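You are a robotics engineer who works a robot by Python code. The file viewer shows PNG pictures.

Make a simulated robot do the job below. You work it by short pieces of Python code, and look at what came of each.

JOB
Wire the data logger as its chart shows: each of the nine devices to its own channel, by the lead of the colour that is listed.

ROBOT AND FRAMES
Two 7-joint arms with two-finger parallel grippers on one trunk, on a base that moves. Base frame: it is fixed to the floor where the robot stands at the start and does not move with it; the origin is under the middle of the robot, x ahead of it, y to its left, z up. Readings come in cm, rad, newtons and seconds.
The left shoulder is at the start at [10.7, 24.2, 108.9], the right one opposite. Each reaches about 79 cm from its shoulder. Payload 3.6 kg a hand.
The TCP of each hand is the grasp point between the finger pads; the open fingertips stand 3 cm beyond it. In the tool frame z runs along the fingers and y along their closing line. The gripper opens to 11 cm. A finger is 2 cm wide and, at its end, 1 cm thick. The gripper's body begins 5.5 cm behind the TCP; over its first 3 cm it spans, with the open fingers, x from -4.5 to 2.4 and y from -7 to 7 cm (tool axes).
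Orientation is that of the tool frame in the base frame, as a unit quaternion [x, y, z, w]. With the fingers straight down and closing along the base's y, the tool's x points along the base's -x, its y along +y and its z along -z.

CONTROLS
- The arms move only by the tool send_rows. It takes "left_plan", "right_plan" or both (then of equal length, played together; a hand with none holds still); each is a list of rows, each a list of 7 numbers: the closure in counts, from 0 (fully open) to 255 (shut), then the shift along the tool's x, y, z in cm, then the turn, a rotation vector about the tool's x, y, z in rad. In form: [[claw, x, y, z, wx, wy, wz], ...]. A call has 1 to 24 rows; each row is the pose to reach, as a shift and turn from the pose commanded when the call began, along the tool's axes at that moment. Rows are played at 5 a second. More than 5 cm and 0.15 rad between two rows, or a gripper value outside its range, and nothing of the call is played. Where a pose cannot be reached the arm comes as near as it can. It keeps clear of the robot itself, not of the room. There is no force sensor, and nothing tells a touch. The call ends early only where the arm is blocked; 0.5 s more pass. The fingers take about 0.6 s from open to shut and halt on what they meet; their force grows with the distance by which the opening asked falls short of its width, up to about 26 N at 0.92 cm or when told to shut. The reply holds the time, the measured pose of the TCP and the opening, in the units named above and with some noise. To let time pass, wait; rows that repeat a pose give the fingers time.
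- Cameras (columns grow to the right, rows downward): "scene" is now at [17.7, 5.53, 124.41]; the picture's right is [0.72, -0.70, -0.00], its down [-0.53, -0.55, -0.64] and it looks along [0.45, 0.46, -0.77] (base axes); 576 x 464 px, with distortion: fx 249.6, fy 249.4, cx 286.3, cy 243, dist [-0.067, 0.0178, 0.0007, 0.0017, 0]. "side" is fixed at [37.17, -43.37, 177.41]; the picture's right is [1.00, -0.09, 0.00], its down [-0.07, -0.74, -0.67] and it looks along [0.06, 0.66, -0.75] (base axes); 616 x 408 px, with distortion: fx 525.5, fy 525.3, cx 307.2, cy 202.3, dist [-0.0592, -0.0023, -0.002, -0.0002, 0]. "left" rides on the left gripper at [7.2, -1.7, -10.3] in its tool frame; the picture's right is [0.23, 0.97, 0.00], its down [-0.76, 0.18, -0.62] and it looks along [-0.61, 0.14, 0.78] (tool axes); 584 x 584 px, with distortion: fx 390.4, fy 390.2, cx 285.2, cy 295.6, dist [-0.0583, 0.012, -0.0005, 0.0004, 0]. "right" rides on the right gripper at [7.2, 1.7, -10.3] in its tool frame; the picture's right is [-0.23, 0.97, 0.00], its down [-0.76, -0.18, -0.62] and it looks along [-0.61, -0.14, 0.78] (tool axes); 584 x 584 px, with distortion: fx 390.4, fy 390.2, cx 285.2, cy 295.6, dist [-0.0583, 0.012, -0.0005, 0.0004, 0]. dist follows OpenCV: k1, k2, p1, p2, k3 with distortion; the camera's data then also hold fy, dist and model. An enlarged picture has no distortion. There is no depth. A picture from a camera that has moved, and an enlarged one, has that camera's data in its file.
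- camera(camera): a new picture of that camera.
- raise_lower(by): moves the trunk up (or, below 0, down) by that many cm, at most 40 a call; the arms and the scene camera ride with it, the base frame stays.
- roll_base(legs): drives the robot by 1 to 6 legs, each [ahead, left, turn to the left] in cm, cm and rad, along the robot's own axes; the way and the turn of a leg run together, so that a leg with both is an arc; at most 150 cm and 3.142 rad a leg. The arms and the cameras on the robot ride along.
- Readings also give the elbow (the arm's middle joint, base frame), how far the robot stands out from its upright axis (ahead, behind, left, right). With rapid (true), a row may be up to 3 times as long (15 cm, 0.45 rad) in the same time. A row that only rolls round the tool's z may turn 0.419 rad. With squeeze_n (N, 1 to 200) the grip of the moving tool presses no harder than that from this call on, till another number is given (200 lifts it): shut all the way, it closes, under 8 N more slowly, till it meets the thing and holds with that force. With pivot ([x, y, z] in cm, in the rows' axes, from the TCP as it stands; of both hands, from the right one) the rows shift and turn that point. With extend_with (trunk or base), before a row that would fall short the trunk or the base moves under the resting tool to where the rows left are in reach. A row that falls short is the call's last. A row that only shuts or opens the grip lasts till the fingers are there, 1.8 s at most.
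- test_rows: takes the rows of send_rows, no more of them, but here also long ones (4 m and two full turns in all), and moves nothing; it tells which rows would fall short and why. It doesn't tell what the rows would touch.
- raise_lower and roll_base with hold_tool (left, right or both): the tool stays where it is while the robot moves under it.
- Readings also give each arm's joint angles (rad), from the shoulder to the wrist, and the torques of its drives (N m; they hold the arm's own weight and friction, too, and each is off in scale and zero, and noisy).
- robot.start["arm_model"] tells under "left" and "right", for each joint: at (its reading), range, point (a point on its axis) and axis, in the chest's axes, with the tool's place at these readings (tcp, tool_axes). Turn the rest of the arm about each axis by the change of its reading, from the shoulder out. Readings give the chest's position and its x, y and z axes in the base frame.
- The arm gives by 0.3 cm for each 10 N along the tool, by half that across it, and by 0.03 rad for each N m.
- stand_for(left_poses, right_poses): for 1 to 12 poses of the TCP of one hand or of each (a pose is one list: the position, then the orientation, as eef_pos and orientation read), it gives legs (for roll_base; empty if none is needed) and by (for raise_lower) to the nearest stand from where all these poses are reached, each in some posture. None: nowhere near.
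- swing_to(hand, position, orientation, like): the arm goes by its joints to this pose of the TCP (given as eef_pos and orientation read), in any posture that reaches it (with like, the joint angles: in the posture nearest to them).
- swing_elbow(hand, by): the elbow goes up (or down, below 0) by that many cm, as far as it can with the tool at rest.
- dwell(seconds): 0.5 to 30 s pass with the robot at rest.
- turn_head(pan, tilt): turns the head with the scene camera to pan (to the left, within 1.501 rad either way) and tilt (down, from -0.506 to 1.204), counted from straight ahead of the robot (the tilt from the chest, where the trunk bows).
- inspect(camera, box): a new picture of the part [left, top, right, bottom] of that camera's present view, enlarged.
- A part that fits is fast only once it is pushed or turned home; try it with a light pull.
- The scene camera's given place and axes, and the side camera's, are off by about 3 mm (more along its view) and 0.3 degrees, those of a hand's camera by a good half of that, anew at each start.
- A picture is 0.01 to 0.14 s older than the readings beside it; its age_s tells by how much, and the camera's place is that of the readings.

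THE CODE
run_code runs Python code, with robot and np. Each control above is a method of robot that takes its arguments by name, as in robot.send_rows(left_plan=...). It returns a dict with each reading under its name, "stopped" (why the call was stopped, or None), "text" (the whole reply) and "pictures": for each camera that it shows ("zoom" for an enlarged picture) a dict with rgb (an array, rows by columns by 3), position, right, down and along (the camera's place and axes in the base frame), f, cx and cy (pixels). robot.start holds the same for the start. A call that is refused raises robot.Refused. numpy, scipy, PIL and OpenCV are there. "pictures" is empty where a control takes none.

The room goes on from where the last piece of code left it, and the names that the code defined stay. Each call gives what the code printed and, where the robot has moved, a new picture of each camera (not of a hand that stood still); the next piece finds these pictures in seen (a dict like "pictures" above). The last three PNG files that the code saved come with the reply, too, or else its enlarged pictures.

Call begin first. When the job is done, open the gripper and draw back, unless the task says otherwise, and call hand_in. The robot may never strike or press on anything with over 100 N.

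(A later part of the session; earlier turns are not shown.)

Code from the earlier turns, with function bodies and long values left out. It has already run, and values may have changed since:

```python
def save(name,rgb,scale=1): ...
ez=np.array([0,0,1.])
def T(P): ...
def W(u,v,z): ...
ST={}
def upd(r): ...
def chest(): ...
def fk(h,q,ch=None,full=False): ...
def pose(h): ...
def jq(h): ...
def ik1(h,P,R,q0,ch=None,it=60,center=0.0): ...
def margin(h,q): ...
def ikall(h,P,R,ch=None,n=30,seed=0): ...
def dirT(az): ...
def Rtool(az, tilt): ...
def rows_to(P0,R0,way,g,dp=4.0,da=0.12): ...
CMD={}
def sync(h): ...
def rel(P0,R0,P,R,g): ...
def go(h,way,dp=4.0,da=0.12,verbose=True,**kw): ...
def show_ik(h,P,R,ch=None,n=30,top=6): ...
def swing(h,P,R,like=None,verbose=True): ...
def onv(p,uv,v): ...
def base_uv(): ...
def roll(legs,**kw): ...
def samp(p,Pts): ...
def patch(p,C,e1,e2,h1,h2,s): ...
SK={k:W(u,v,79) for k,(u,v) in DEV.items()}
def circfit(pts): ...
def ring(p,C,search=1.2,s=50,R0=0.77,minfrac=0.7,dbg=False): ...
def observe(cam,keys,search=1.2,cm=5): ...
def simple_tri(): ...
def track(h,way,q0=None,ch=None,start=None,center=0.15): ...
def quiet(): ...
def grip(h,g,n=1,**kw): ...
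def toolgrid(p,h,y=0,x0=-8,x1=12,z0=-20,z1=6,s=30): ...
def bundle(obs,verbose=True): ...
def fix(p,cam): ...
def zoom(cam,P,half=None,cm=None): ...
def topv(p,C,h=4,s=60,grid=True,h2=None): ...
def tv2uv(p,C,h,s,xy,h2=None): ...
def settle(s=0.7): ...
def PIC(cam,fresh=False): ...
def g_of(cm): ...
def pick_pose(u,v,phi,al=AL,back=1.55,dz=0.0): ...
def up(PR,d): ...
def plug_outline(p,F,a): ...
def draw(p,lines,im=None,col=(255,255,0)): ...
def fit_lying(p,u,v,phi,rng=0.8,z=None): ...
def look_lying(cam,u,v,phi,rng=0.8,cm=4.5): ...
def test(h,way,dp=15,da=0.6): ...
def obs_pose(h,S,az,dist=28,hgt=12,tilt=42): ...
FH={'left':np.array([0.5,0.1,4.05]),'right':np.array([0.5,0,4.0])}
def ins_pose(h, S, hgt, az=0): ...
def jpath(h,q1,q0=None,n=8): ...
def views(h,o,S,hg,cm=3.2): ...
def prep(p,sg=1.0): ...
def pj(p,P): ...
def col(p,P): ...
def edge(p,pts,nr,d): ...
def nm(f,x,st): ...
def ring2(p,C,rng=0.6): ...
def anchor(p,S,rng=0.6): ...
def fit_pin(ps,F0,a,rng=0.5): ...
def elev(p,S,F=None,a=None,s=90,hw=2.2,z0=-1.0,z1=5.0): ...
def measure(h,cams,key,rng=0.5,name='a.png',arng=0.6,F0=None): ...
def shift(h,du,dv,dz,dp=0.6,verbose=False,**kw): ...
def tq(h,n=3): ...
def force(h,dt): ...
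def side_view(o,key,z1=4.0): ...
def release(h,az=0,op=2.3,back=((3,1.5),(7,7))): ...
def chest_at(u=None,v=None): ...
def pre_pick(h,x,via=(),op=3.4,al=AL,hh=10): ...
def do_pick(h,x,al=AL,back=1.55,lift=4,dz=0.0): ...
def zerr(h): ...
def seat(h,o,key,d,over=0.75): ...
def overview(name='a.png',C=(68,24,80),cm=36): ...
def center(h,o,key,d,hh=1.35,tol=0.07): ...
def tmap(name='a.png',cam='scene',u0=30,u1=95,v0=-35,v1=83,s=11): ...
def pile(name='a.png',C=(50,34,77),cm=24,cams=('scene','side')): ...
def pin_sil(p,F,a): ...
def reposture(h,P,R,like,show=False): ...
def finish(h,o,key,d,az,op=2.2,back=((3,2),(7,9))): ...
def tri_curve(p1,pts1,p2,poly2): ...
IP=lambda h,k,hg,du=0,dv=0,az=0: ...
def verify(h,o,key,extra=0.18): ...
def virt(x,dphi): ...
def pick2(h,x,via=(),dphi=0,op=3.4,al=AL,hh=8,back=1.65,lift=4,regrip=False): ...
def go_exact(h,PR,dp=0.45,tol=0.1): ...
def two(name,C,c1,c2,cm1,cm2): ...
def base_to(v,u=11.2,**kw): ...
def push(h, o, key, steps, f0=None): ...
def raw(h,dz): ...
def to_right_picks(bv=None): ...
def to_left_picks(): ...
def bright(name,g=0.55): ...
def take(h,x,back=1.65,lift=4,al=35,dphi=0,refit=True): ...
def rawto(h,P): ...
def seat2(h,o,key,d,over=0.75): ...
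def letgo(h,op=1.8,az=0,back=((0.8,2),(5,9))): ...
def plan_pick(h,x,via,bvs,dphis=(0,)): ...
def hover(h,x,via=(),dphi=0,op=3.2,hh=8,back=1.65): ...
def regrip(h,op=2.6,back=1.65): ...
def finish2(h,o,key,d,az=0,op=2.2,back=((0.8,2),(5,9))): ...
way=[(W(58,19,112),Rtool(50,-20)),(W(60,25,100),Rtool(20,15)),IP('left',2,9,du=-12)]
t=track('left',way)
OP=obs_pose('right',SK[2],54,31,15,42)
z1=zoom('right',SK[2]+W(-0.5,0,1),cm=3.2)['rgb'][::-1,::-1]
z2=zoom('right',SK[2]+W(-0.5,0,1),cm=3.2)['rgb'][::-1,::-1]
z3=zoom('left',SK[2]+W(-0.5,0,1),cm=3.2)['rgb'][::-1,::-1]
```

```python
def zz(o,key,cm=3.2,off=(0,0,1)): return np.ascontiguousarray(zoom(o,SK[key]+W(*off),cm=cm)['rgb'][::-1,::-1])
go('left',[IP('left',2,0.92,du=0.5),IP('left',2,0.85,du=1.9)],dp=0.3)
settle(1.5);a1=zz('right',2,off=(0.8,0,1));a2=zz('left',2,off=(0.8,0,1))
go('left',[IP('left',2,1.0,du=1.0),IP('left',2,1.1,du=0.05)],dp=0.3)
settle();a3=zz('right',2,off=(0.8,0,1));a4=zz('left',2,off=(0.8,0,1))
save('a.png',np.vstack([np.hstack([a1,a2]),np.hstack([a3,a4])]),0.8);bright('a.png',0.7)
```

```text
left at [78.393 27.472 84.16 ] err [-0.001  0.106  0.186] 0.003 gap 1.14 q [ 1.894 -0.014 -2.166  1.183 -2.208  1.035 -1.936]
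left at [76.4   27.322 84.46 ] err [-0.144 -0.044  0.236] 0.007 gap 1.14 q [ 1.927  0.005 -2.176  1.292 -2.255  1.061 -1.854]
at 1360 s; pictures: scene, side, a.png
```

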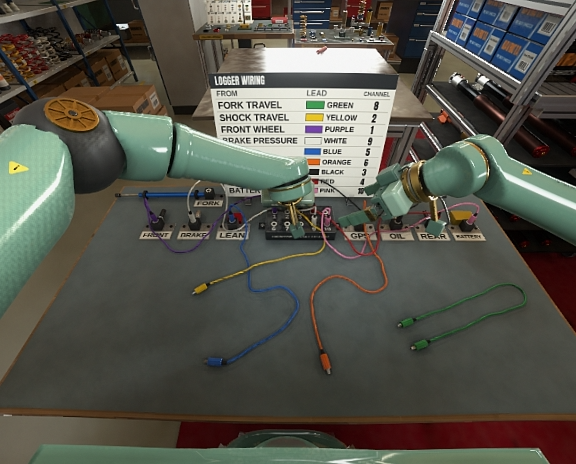

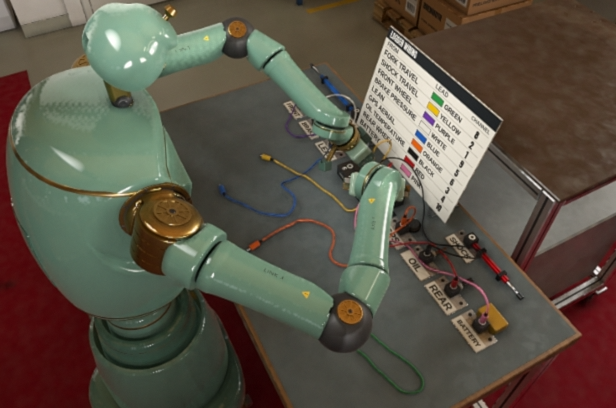

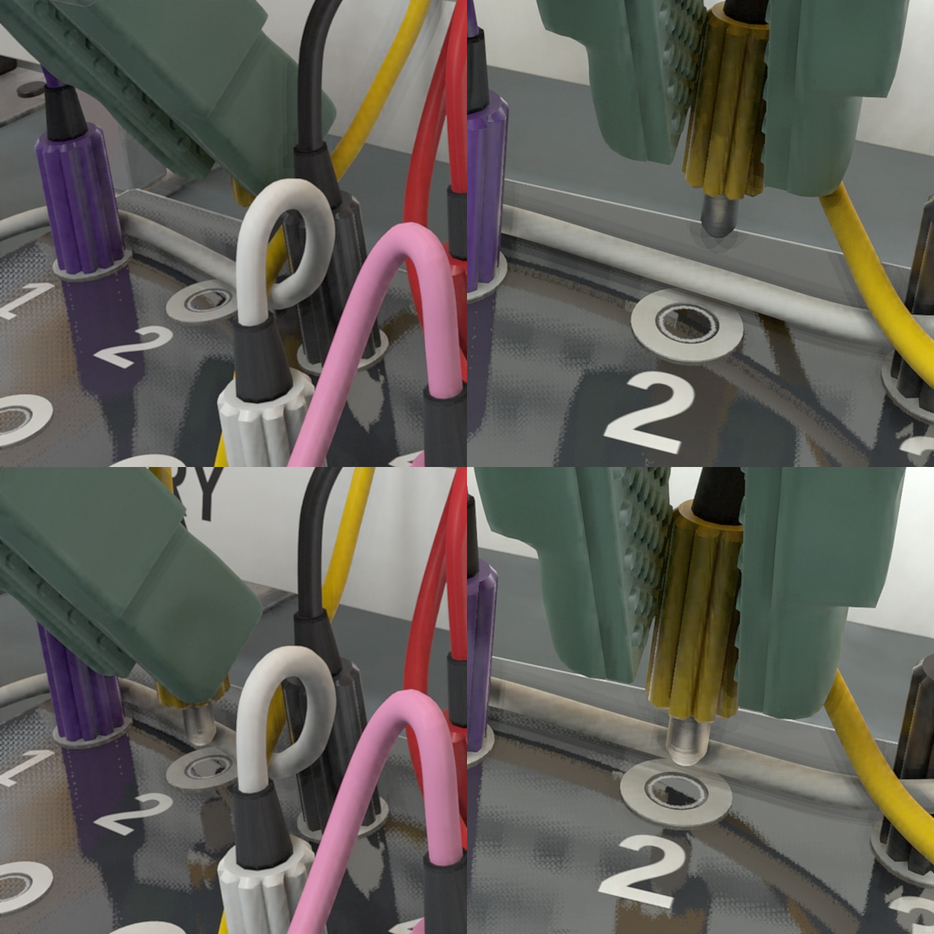

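```python
d=measure('left',['left','right'],2,rng=0.3,arng=0.4,name='b.png');bright('b.png',0.7)
shift('left',-0.3-d[0],0.45-d[1],0,dp=0.3)
shift('left',0,0,1.05-d[2],dp=0.2)
ims=[]
for s in (0.6,0.5,0.5):
    shift('left',s,0,0,dp=0.25);settle()
    print(T(pose('left')[0]+pose('left')[1]@FH['left']-SK[2]).round(2))
    ims.append(np.vstack([zz('right',2,cm=2.4,off=(0.5,0,0.8)),zz('left',2,cm=2.4,off=(0.5,0,0.8))]))
save('a.png',np.hstack(ims),0.7);bright('a.png',0.7)
```

```text
offset [-0.1  -0.07  1.51] score 1.4 model [-0.08 -0.05  1.33] anch [(array([-0.01, -0.02,  0.  ]), np.float64(0.997), np.float64(1.52)), (array([-0.09, -0.08,  0.  ]), np.float64(1.023), np.float64(1.0))]
[0.45 0.56 0.92]
[0.78 0.6  0.89]
[1.45 0.57 1.14]
at 1367 s; pictures: scene, left, side, b.png, a.png
```

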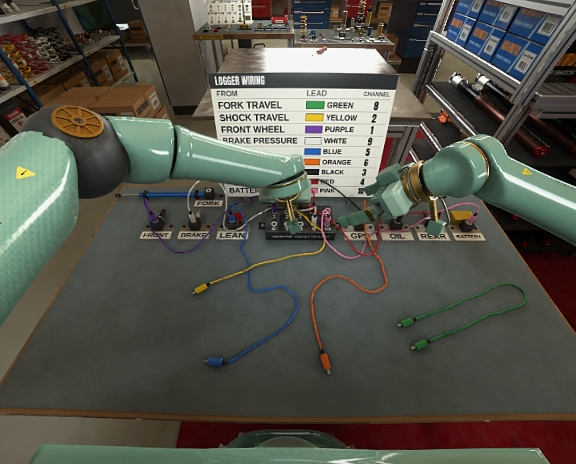

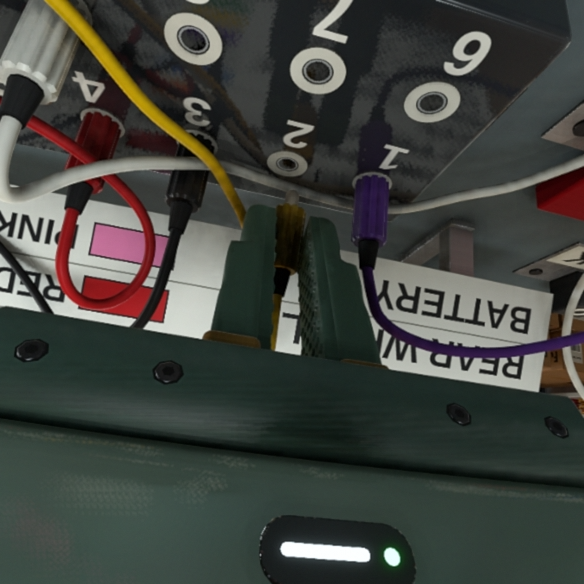

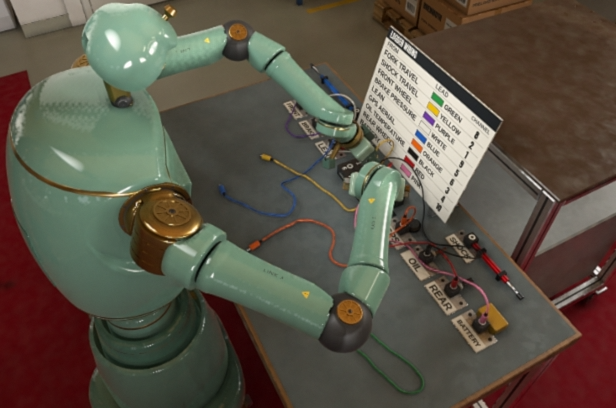

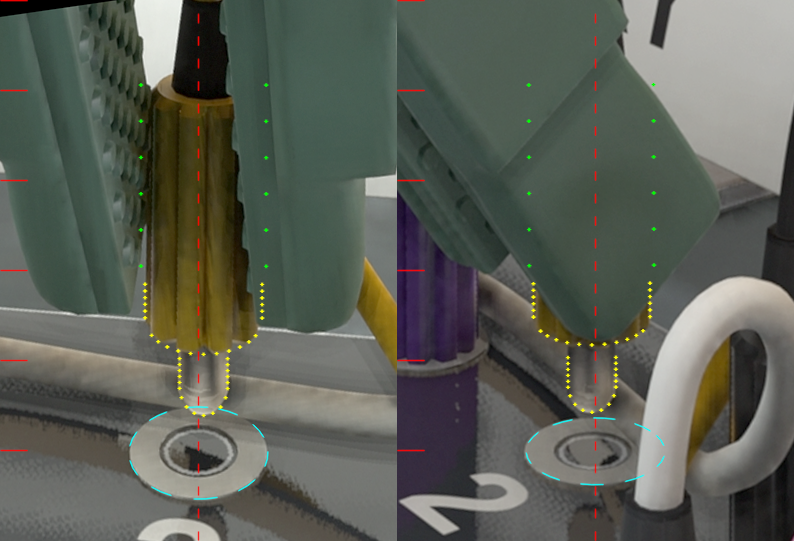

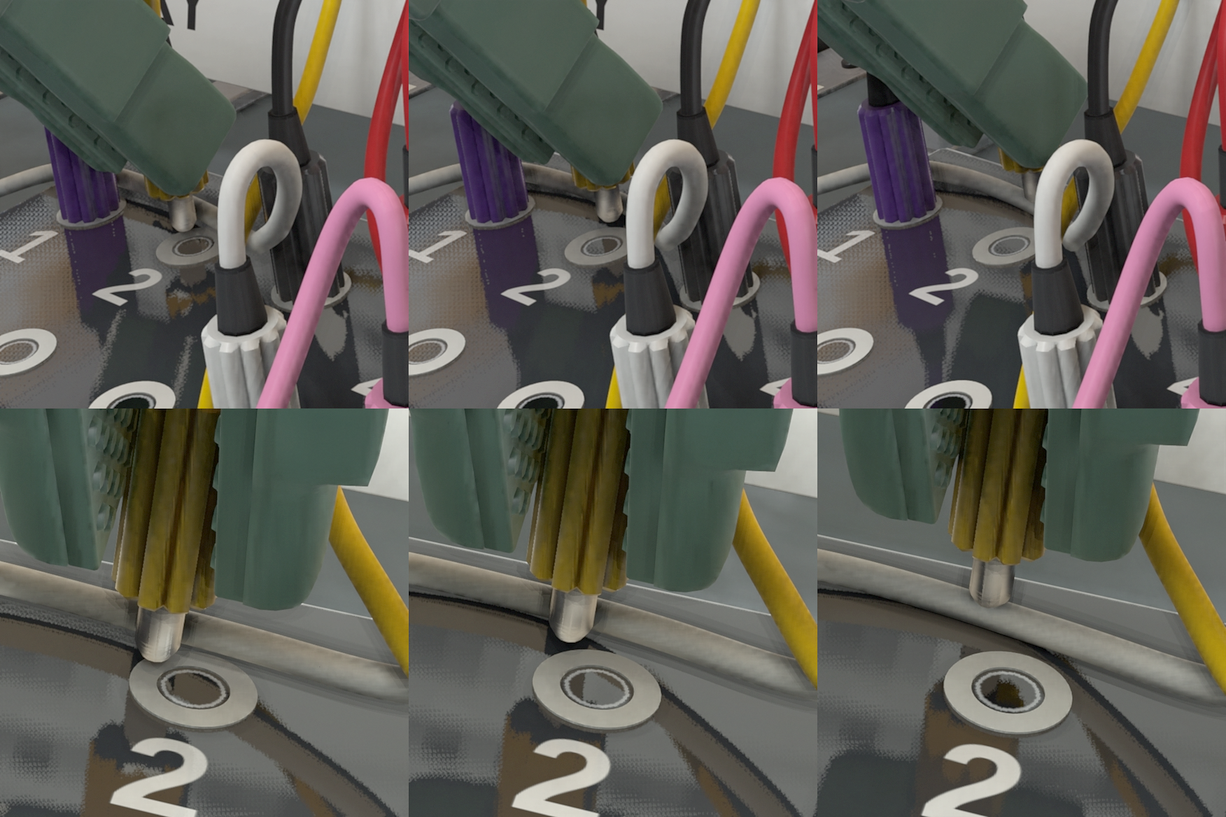

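```python
shift('left',-0.5,0,0.0,dp=0.25)
shift('left',-0.3,0,0.3,dp=0.25)
go('left',IP('left',2,1.1,du=0.1,dv=0.07),dp=0.3,verbose=False)
d=measure('left',['left','right'],2,rng=0.3,arng=0.4);bright('a.png',0.7)
```

```text
offset [-0.03  0.01  1.49] score 1.41 model [0.05 0.07 1.34] anch [(array([-0.07, -0.08,  0.  ]), np.float64(1.0), np.float64(1.44)), (array([-0.08, -0.09,  0.  ]), np.float64(1.014), np.float64(0.97))]
at 1370 s; pictures: scene, left, side, a.png
```

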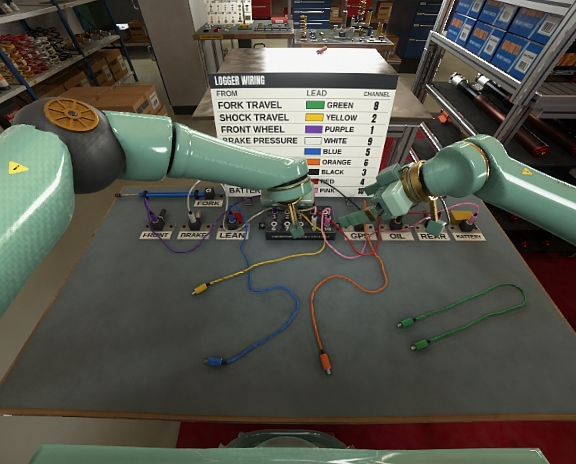

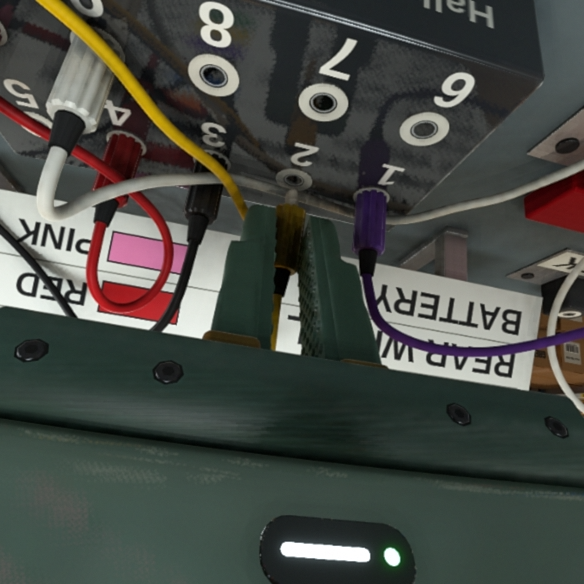

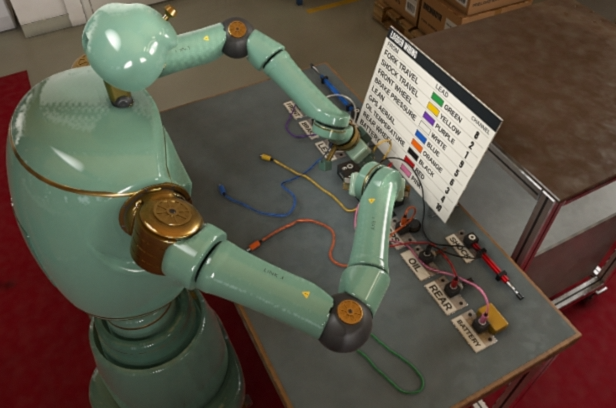

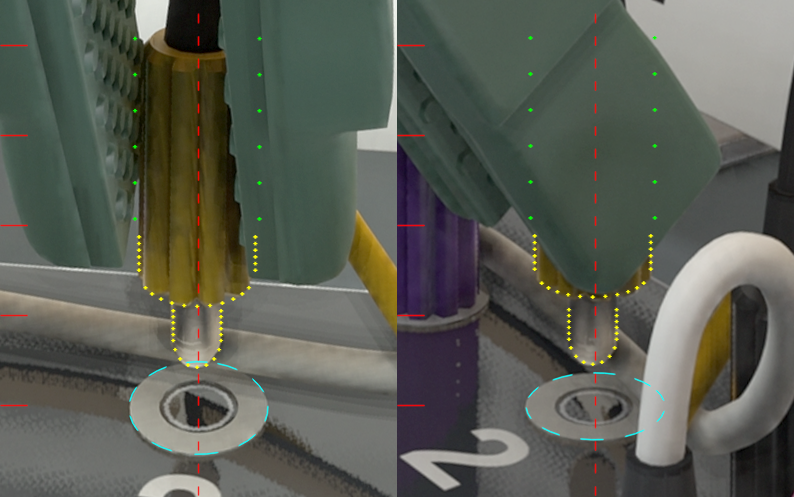

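```python
ok=seat2('left','right',2,d);bright('a.png',0.7)
save('b.png',np.hstack([zz('right',2,cm=2.6),zz('left',2,cm=2.6)]));bright('b.png',0.7)
```

```text
asked 0.40 face at 0.66 gap 1.14 dtorque -3.3
 asked -0.55 face at 0.18 gap 1.15 dtorque -7.6
 asked -0.75 face at 0.05 gap 1.14 dtorque -8.1
 asked -1.00 face at 0.09 gap 1.14 dtorque -9.7
 asked 0.44 face at 0.40 gap 1.14 dtorque 1.8
 asked -0.01 face at 0.53 gap 1.14 dtorque -3.8
NOT SURE
at 1378 s; pictures: scene, left, side, a.png, b.png
```

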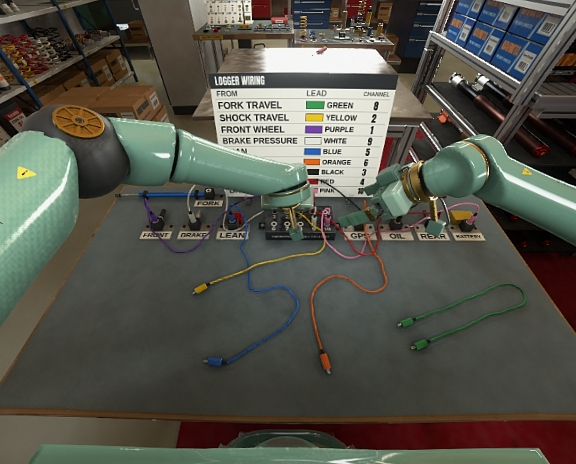

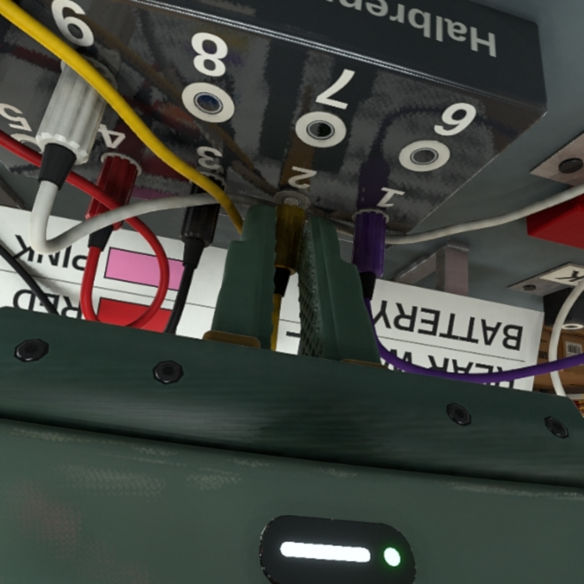

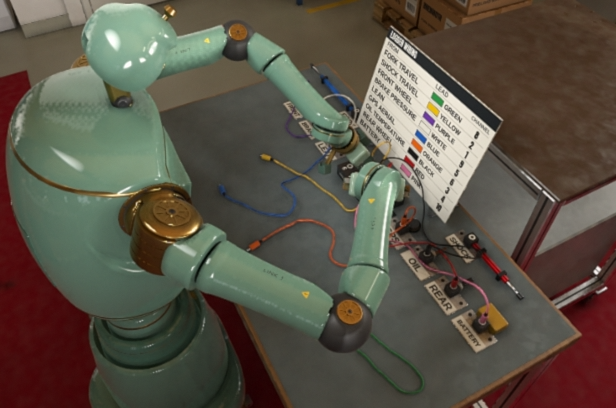

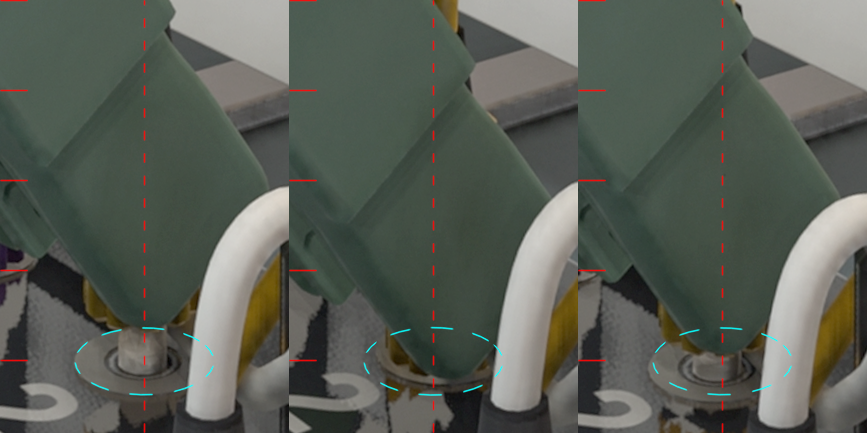

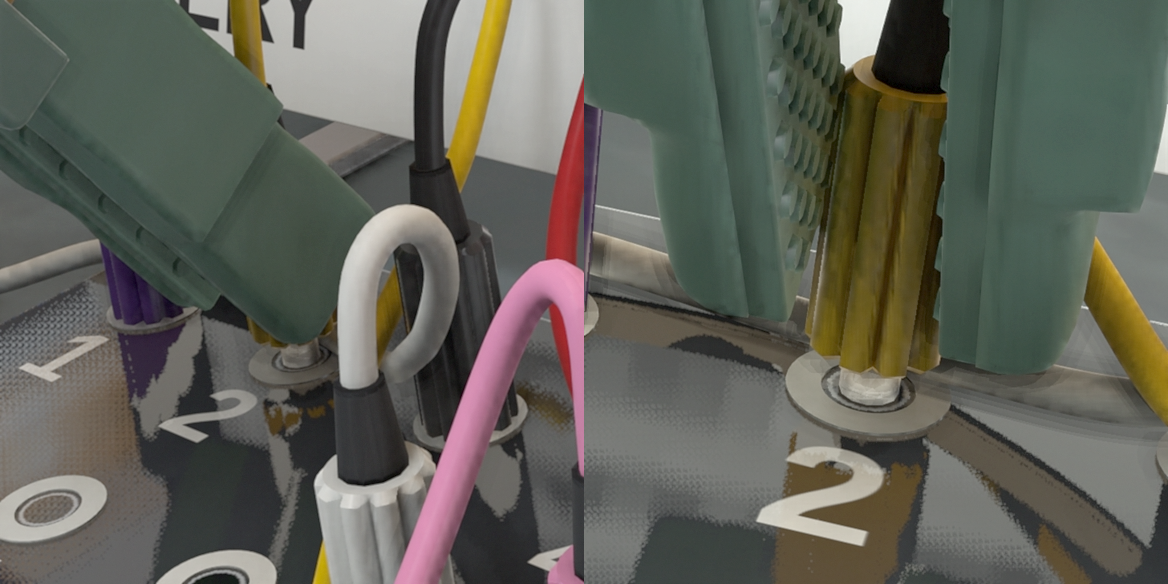

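```python
P,R=CMD['left'];rawto('left',P+1.35*ez)
go('left',IP('left',2,1.2,du=-0.35,dv=0.6),dp=0.3,verbose=False)
d=measure('left',['left','right'],2,rng=0.3,arng=0.4,name='b.png');bright('b.png',0.7)
P,R=CMD['left'];rawto('left',P+(0.72-d[2])*ez)
z0=None;ims=[]
for s in (0.0,1.0,0.7,0.7):
    if s: rawto('left',CMD['left'][0]+W(s,0,0))
    print(T(pose('left')[0]+pose('left')[1]@FH['left']-SK[2]).round(2),ST['left_joint torques'][0])
    ims.append(np.vstack([zz('right',2,cm=2.6,off=(0.8,0,0.8)),zz('left',2,cm=2.6,off=(0.8,0,0.8))]))
save('a.png',np.hstack(ims),0.6);bright('a.png',0.7)
```

```text
offset [-0.46  0.52  1.58] score 1.54 model [-0.3   0.64  1.35] anch [(array([-0.07, -0.01,  0.  ]), np.float64(0.998), np.float64(1.25)), (array([0.02, 0.03, 0.  ]), np.float64(1.035), np.float64(1.0))]
[-0.35  0.66  0.82] 15.3
[0.56 0.65 0.75] 16.23
[1.11 0.6  0.75] 15.51
[2.03 0.67 0.77] 16.53
at 1388 s; pictures: scene, left, side, b.png, a.png
```

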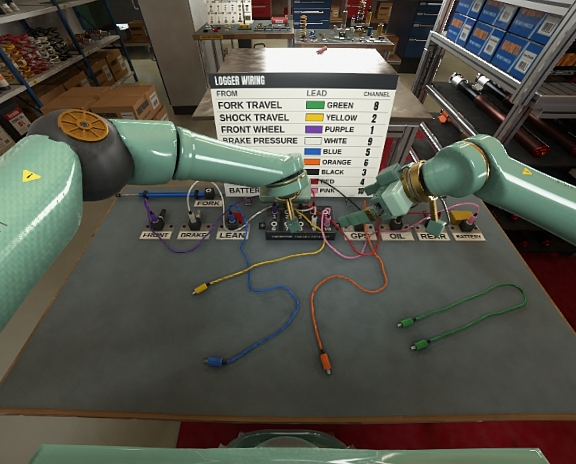

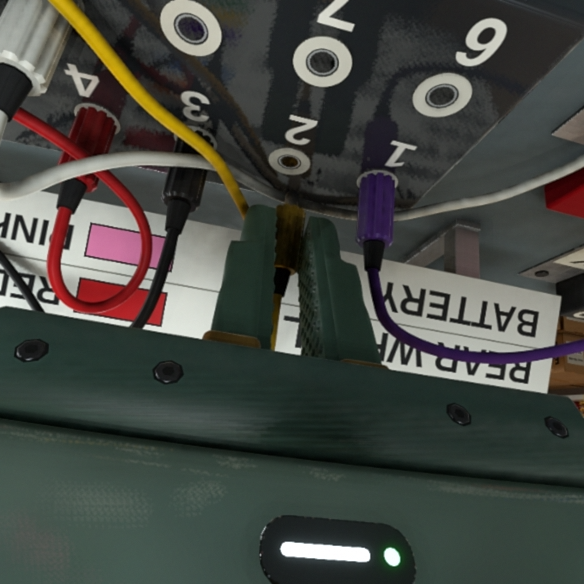

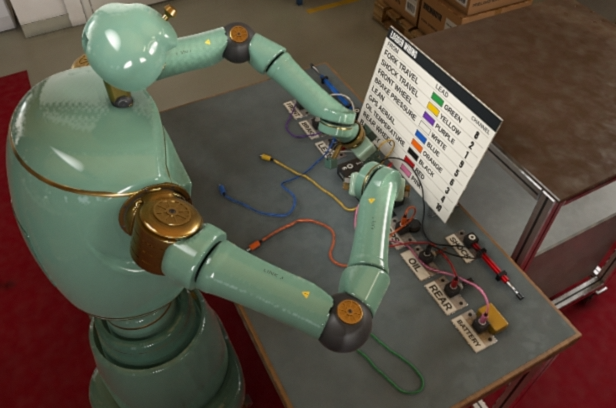

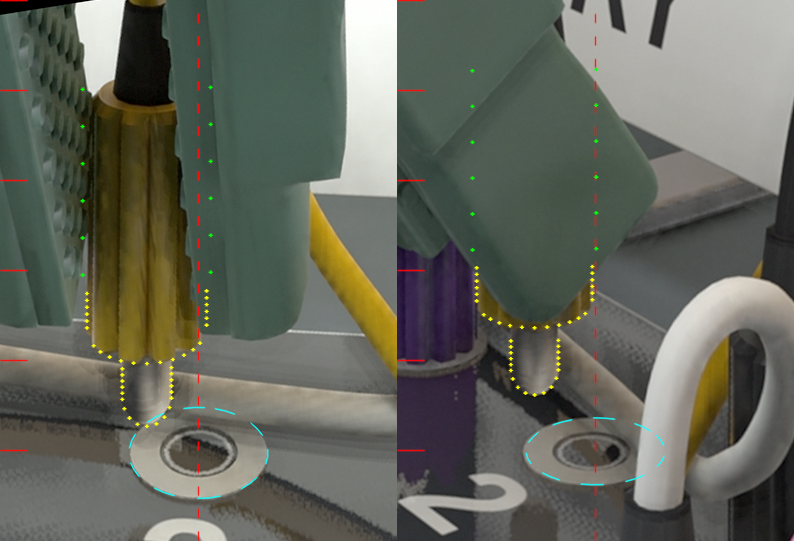

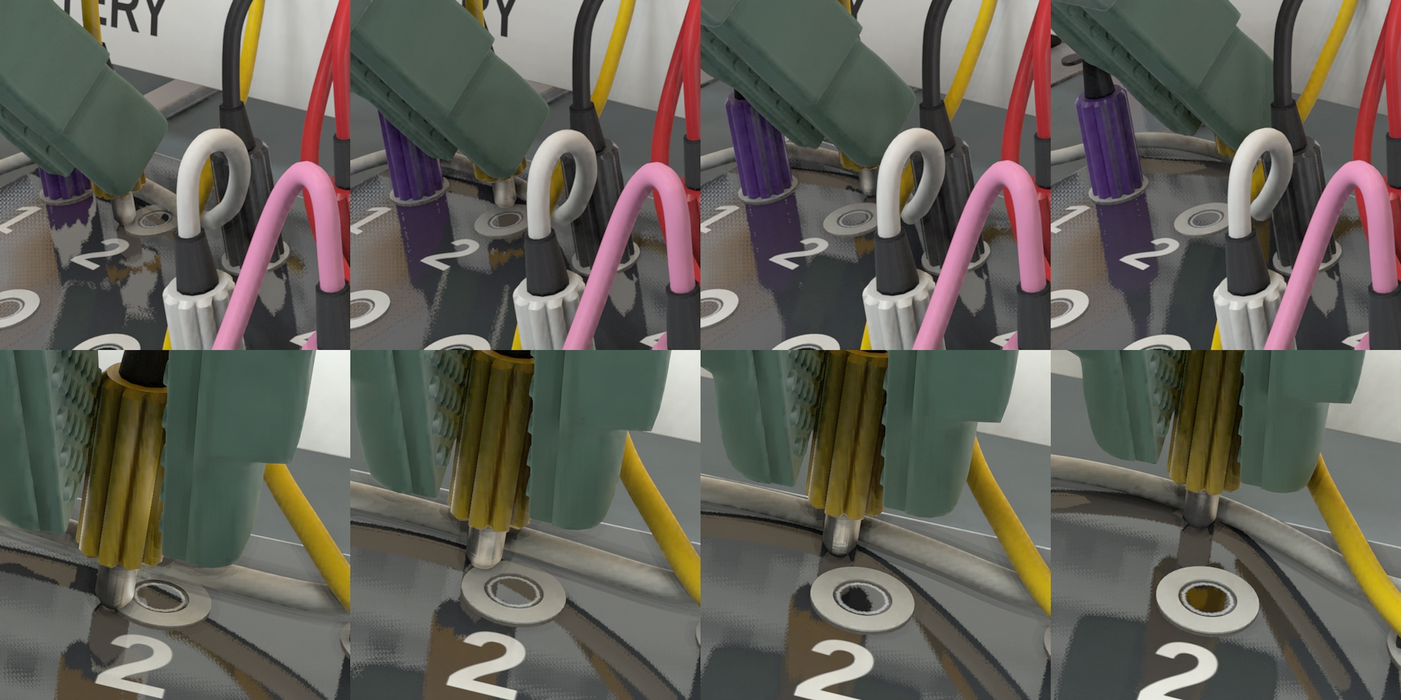

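```python
rawto('left',CMD['left'][0]+W(0.45,-0.15,0))
robot.dwell(seconds=2)
rawto('left',CMD['left'][0]+W(-0.6,0,0.35))
go('left',[IP('left',2,1.05,du=0.7,dv=0.2),IP('left',2,1.0,du=0.17,dv=0.07)],dp=0.3,verbose=False)
d=measure('left',['left','right'],2,rng=0.3,arng=0.4);bright('a.png',0.7)
save('b.png',np.hstack([zz('right',2,cm=2.6),zz('left',2,cm=2.6)]));bright('b.png',0.7)
```

```text
offset [-0.01 -0.    1.53] score 1.46 model [0.05 0.17 1.49] anch [(array([-0.  , -0.11,  0.  ]), np.float64(0.987), np.float64(1.65)), (array([0.04, 0.02, 0.  ]), np.float64(1.007), np.float64(1.11))]
at 1395 s; pictures: scene, left, side, a.png, b.png
```

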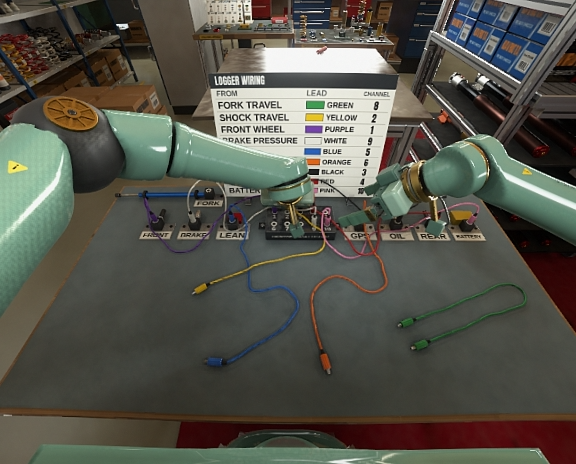

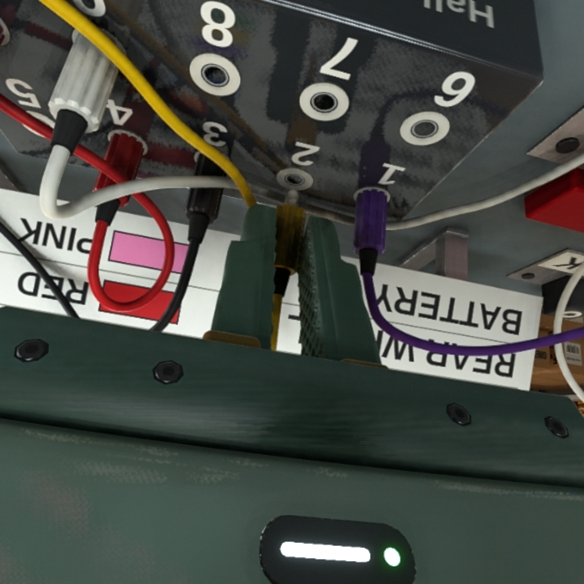

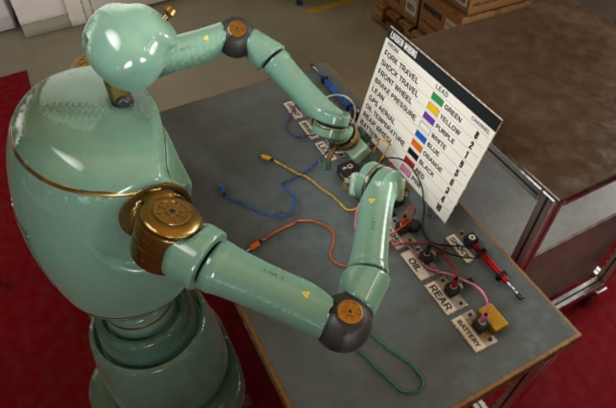

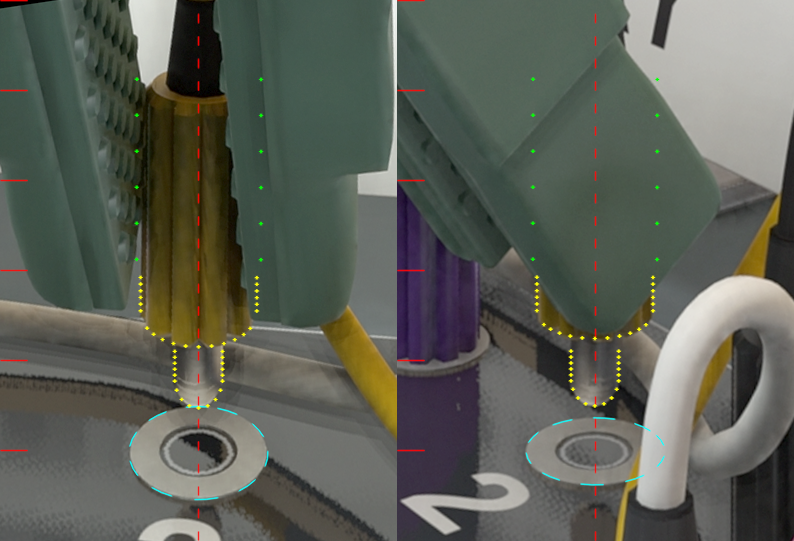

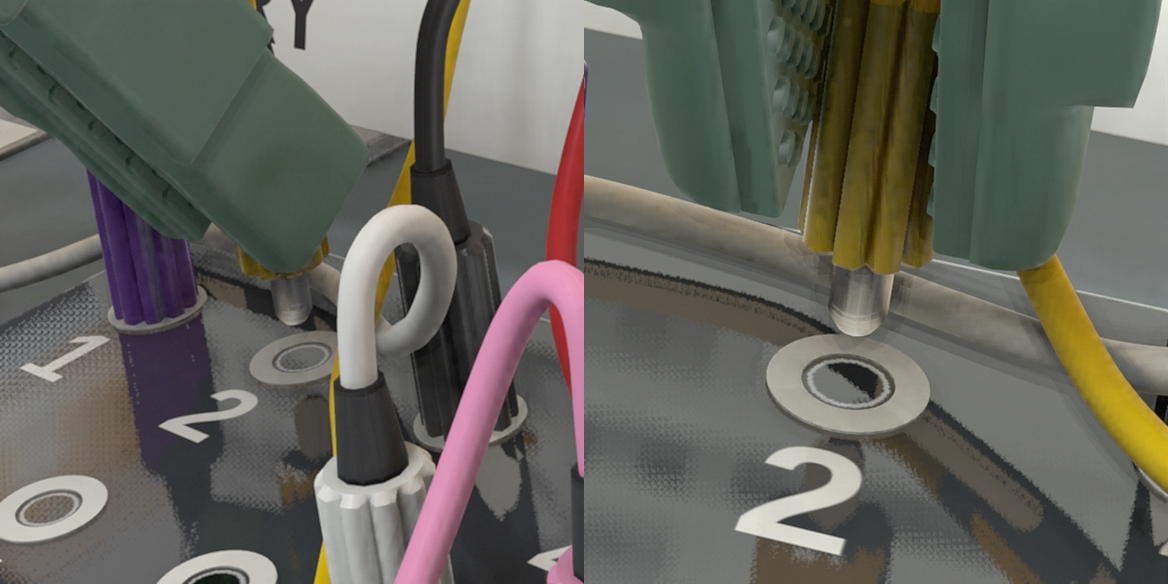

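```python
ok=seat2('left','right',2,d,over=0.85);bright('a.png',0.7)
save('b.png',np.hstack([zz('right',2,cm=2.6),zz('left',2,cm=2.6)]));bright('b.png',0.7)
```

```text
asked 0.40 face at 0.42 gap 1.14 dtorque -2.6
 asked -0.65 face at -0.22 gap 1.14 dtorque -6.1
 asked -0.85 face at -0.23 gap 1.14 dtorque -8.1
 asked 0.12 face at -0.20 gap 1.14 dtorque 1.1
 asked -0.33 face at -0.21 gap 1.14 dtorque -3.2
SEATED
at 1402 s; pictures: scene, left, side, a.png, b.png
```

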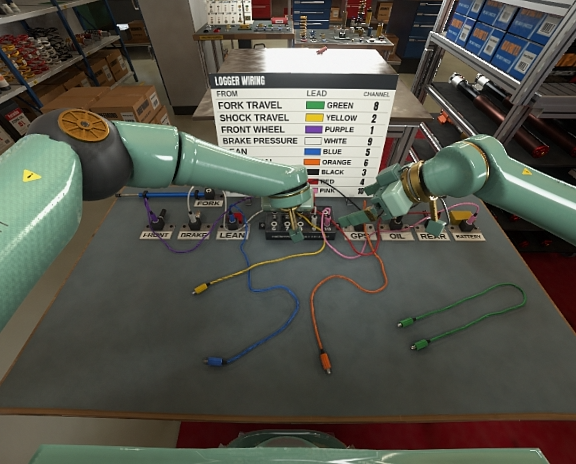

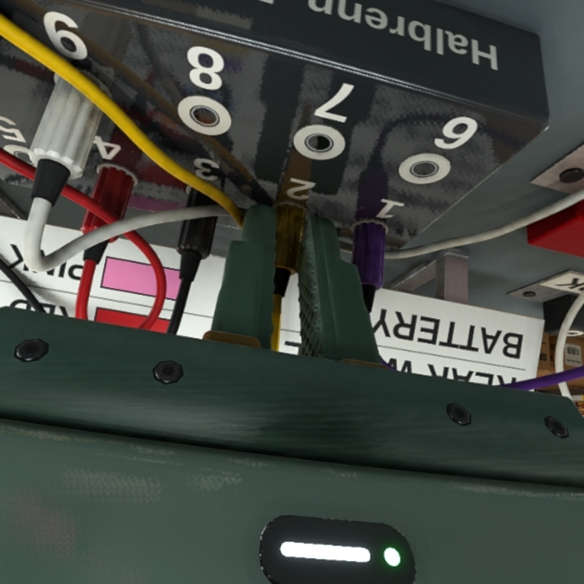

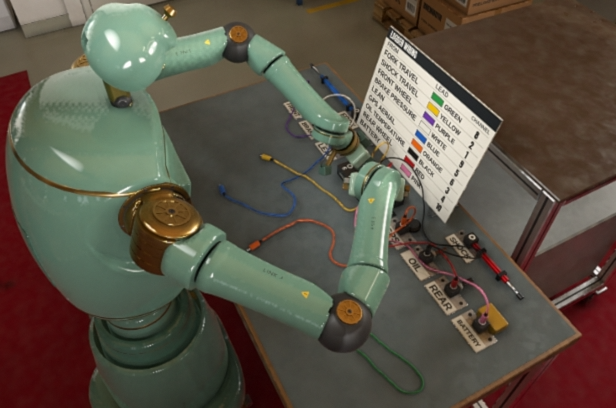

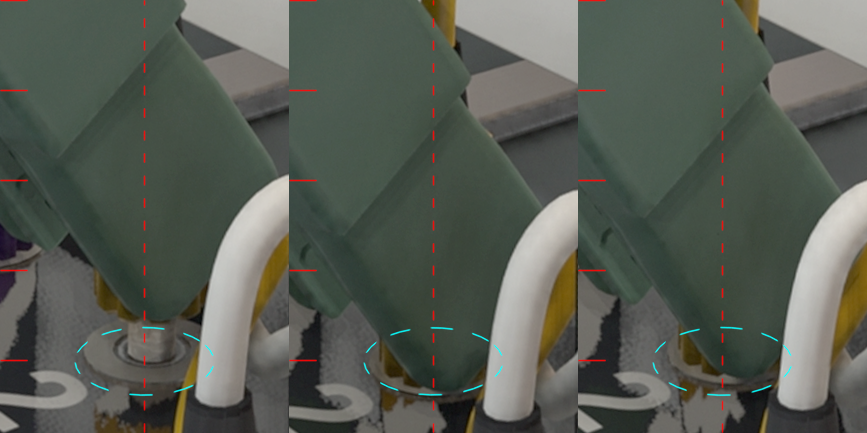

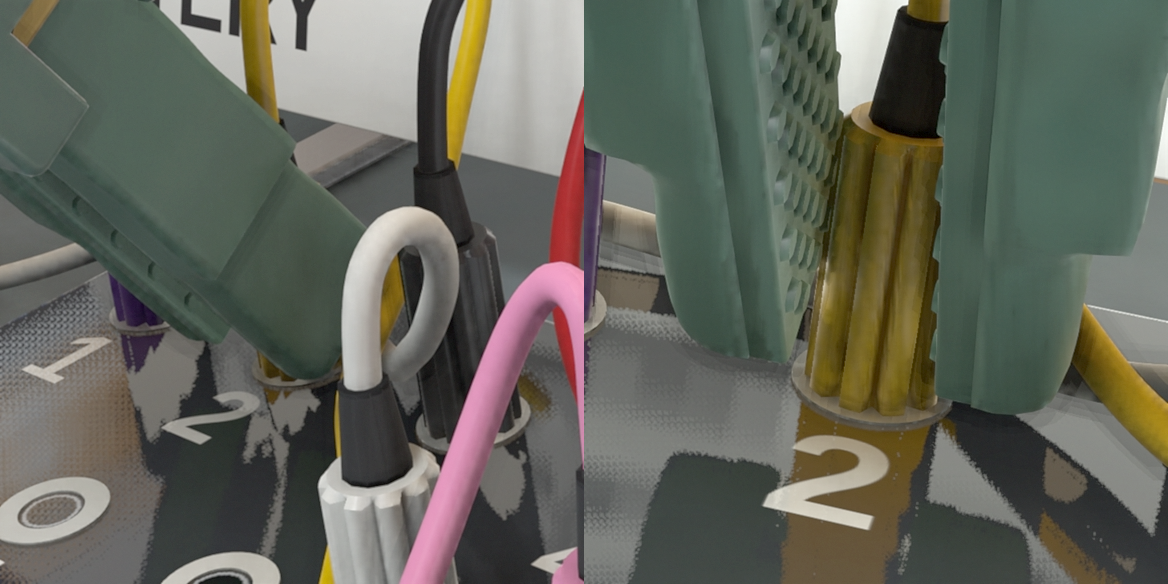

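```python
z0=pose('left')[0][2];t0=ST['left_joint torques'][0]
rawto('left',CMD['left'][0]+0.68*ez);z1=pose('left')[0][2];print('pull gave',round(z1-z0,2),'dtorque',ST['left_joint torques'][0]-t0)
rawto('left',CMD['left'][0]-0.65*ez)
if z1-z0<0.14:
    letgo('left',1.8)
    two('a.png',(77.5,27,82),'right','left',6,6);bright('a.png',0.7)
```

```text
pull gave 0.25 dtorque 8.85
at 1405 s; pictures: scene, side
```

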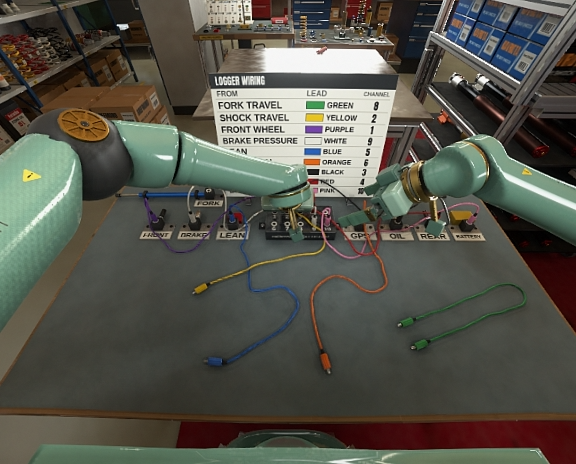

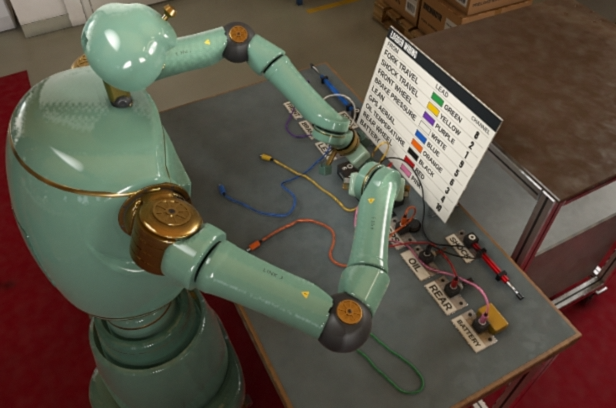

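```python
def st(h): print('z %.2f err %.2f torque %.1f'%(pose(h)[0][2],zerr(h),ST[h+'_joint torques'][0]))
print('seated z was',round(z0,2));st('left');ims=[zz('left',2,cm=2.2)]
rawto('left',CMD['left'][0]-0.55*ez);st('left');ims.append(zz('left',2,cm=2.2))
rawto('left',CMD['left'][0]+0.95*ez);st('left');ims.append(zz('left',2,cm=2.2))
rawto('left',CMD['left'][0]-0.4*ez);st('left')
save('a.png',np.hstack(ims),0.75);bright('a.png',0.7)
```

```text
seated z was 82.88
z 83.12 err 0.83 torque 16.2
z 83.04 err 1.30 torque 11.7
z 83.06 err 0.37 torque 17.2
z 83.05 err 0.76 torque 13.1
at 1409 s; pictures: scene, side, a.png
```

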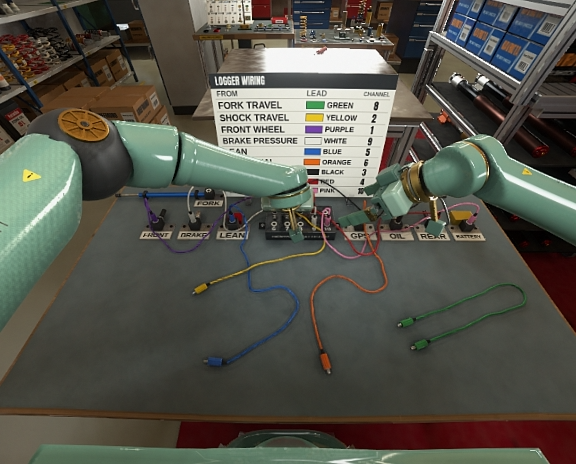

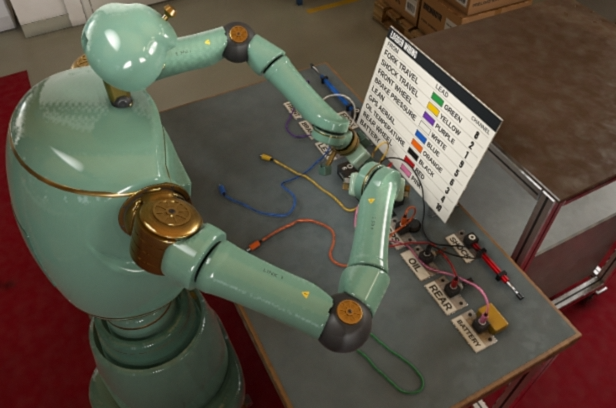

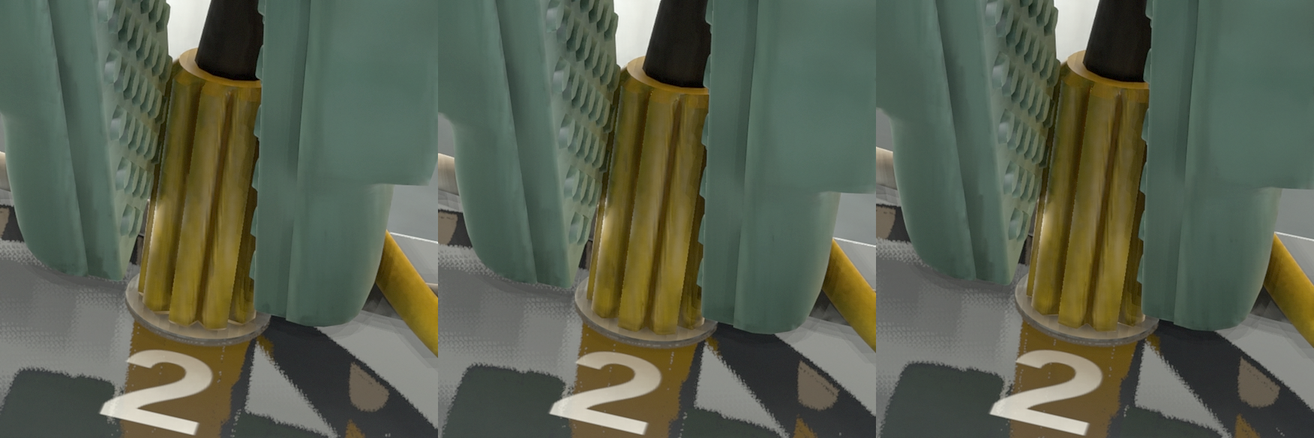

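```python
ims=[zz('left',2,cm=2.2)]
for i in range(7):
    rawto('left',CMD['left'][0]+(0.3 if i==0 else 0.13)*ez);st('left')
    if ST['left_joint torques'][0]>19.6: break
ims.append(zz('left',2,cm=2.2))
rawto('left',CMD['left'][0]-0.75*ez);st('left');ims.append(zz('left',2,cm=2.2))
save('a.png',np.hstack(ims),0.75);bright('a.png',0.7)
```

```text
z 83.05 err 0.46 torque 15.2
z 83.05 err 0.33 torque 16.2
z 83.07 err 0.22 torque 19.8
z 82.97 err 0.87 torque 11.8
at 1413 s; pictures: scene, side, a.png
```

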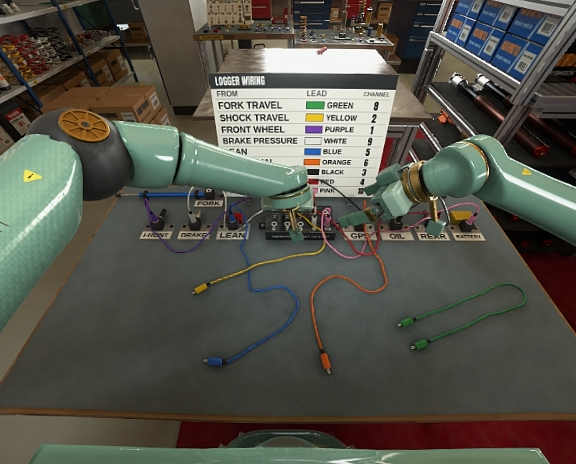

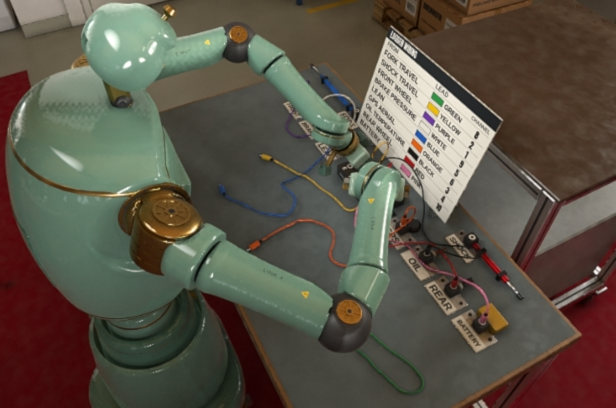

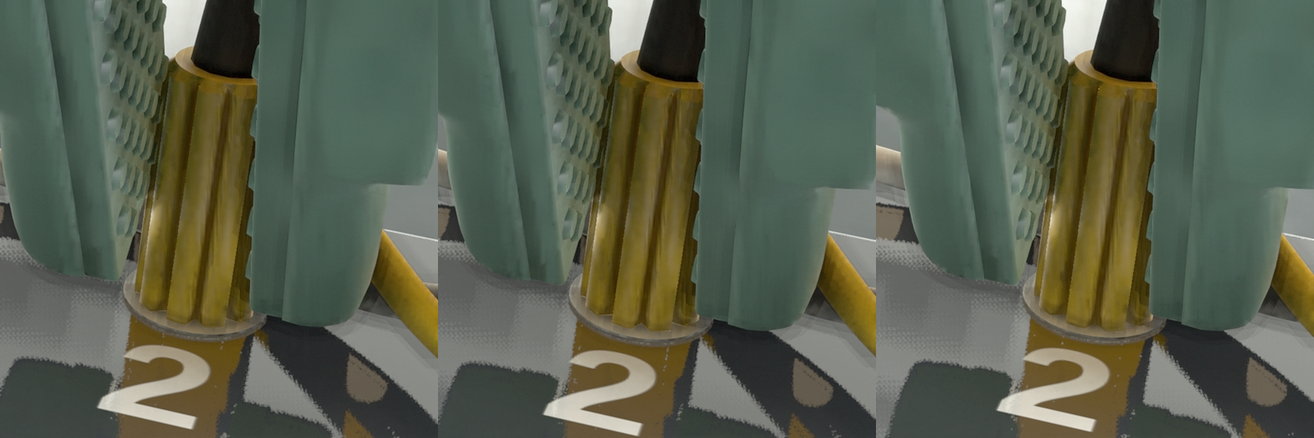

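```python
rawto('left',CMD['left'][0]+0.3*ez)
letgo('left',1.8)
two('b.png',(77.5,27,82),'right','left',6,6);bright('b.png',0.7)
go('right',(W(64,0,100),Rtool(65,30)),verbose=False)
to_right_picks()
go('left',(W(60,72,108),Rtool(-80,15)),verbose=False)
tmap()
```

```text
left grip 212 gap 1.84
left at [71.603 27.34  91.91 ] err [-0.069 -0.098  0.506] 0.003 gap 1.84 q [ 2.149  0.077 -2.14   1.597 -2.215  1.183 -1.784]
left grip 0 gap 10.93
goal [ 2.153  1.247 -1.589  1.654 -1.95   2.143  1.475] 0.0 margin 0.72
tcp range [ 58.  57. 104.] [ 60.  67. 106.]
left at [ 59.997  66.623 106.09 ] err [-0.003 -0.078  0.09 ] 0.005 q [ 2.196  1.251 -1.628  1.655 -1.937  2.142  1.475] t 1427.6
goal [ 2.272  0.989 -1.766  1.973 -1.938  2.035 -2.144] 0.0 margin 0.54
tcp range [ 58.  -3. 103.] [ 62.   1. 104.]
right at [ 57.849   0.567 102.99 ] err [-0.151 -0.133 -0.01 ] 0.005 q [ 2.267  0.997 -1.768  1.983 -1.939  2.025 -2.142] t 1432.8
at 1434 s; pictures: scene, right, left, side, b.png, a.png
```

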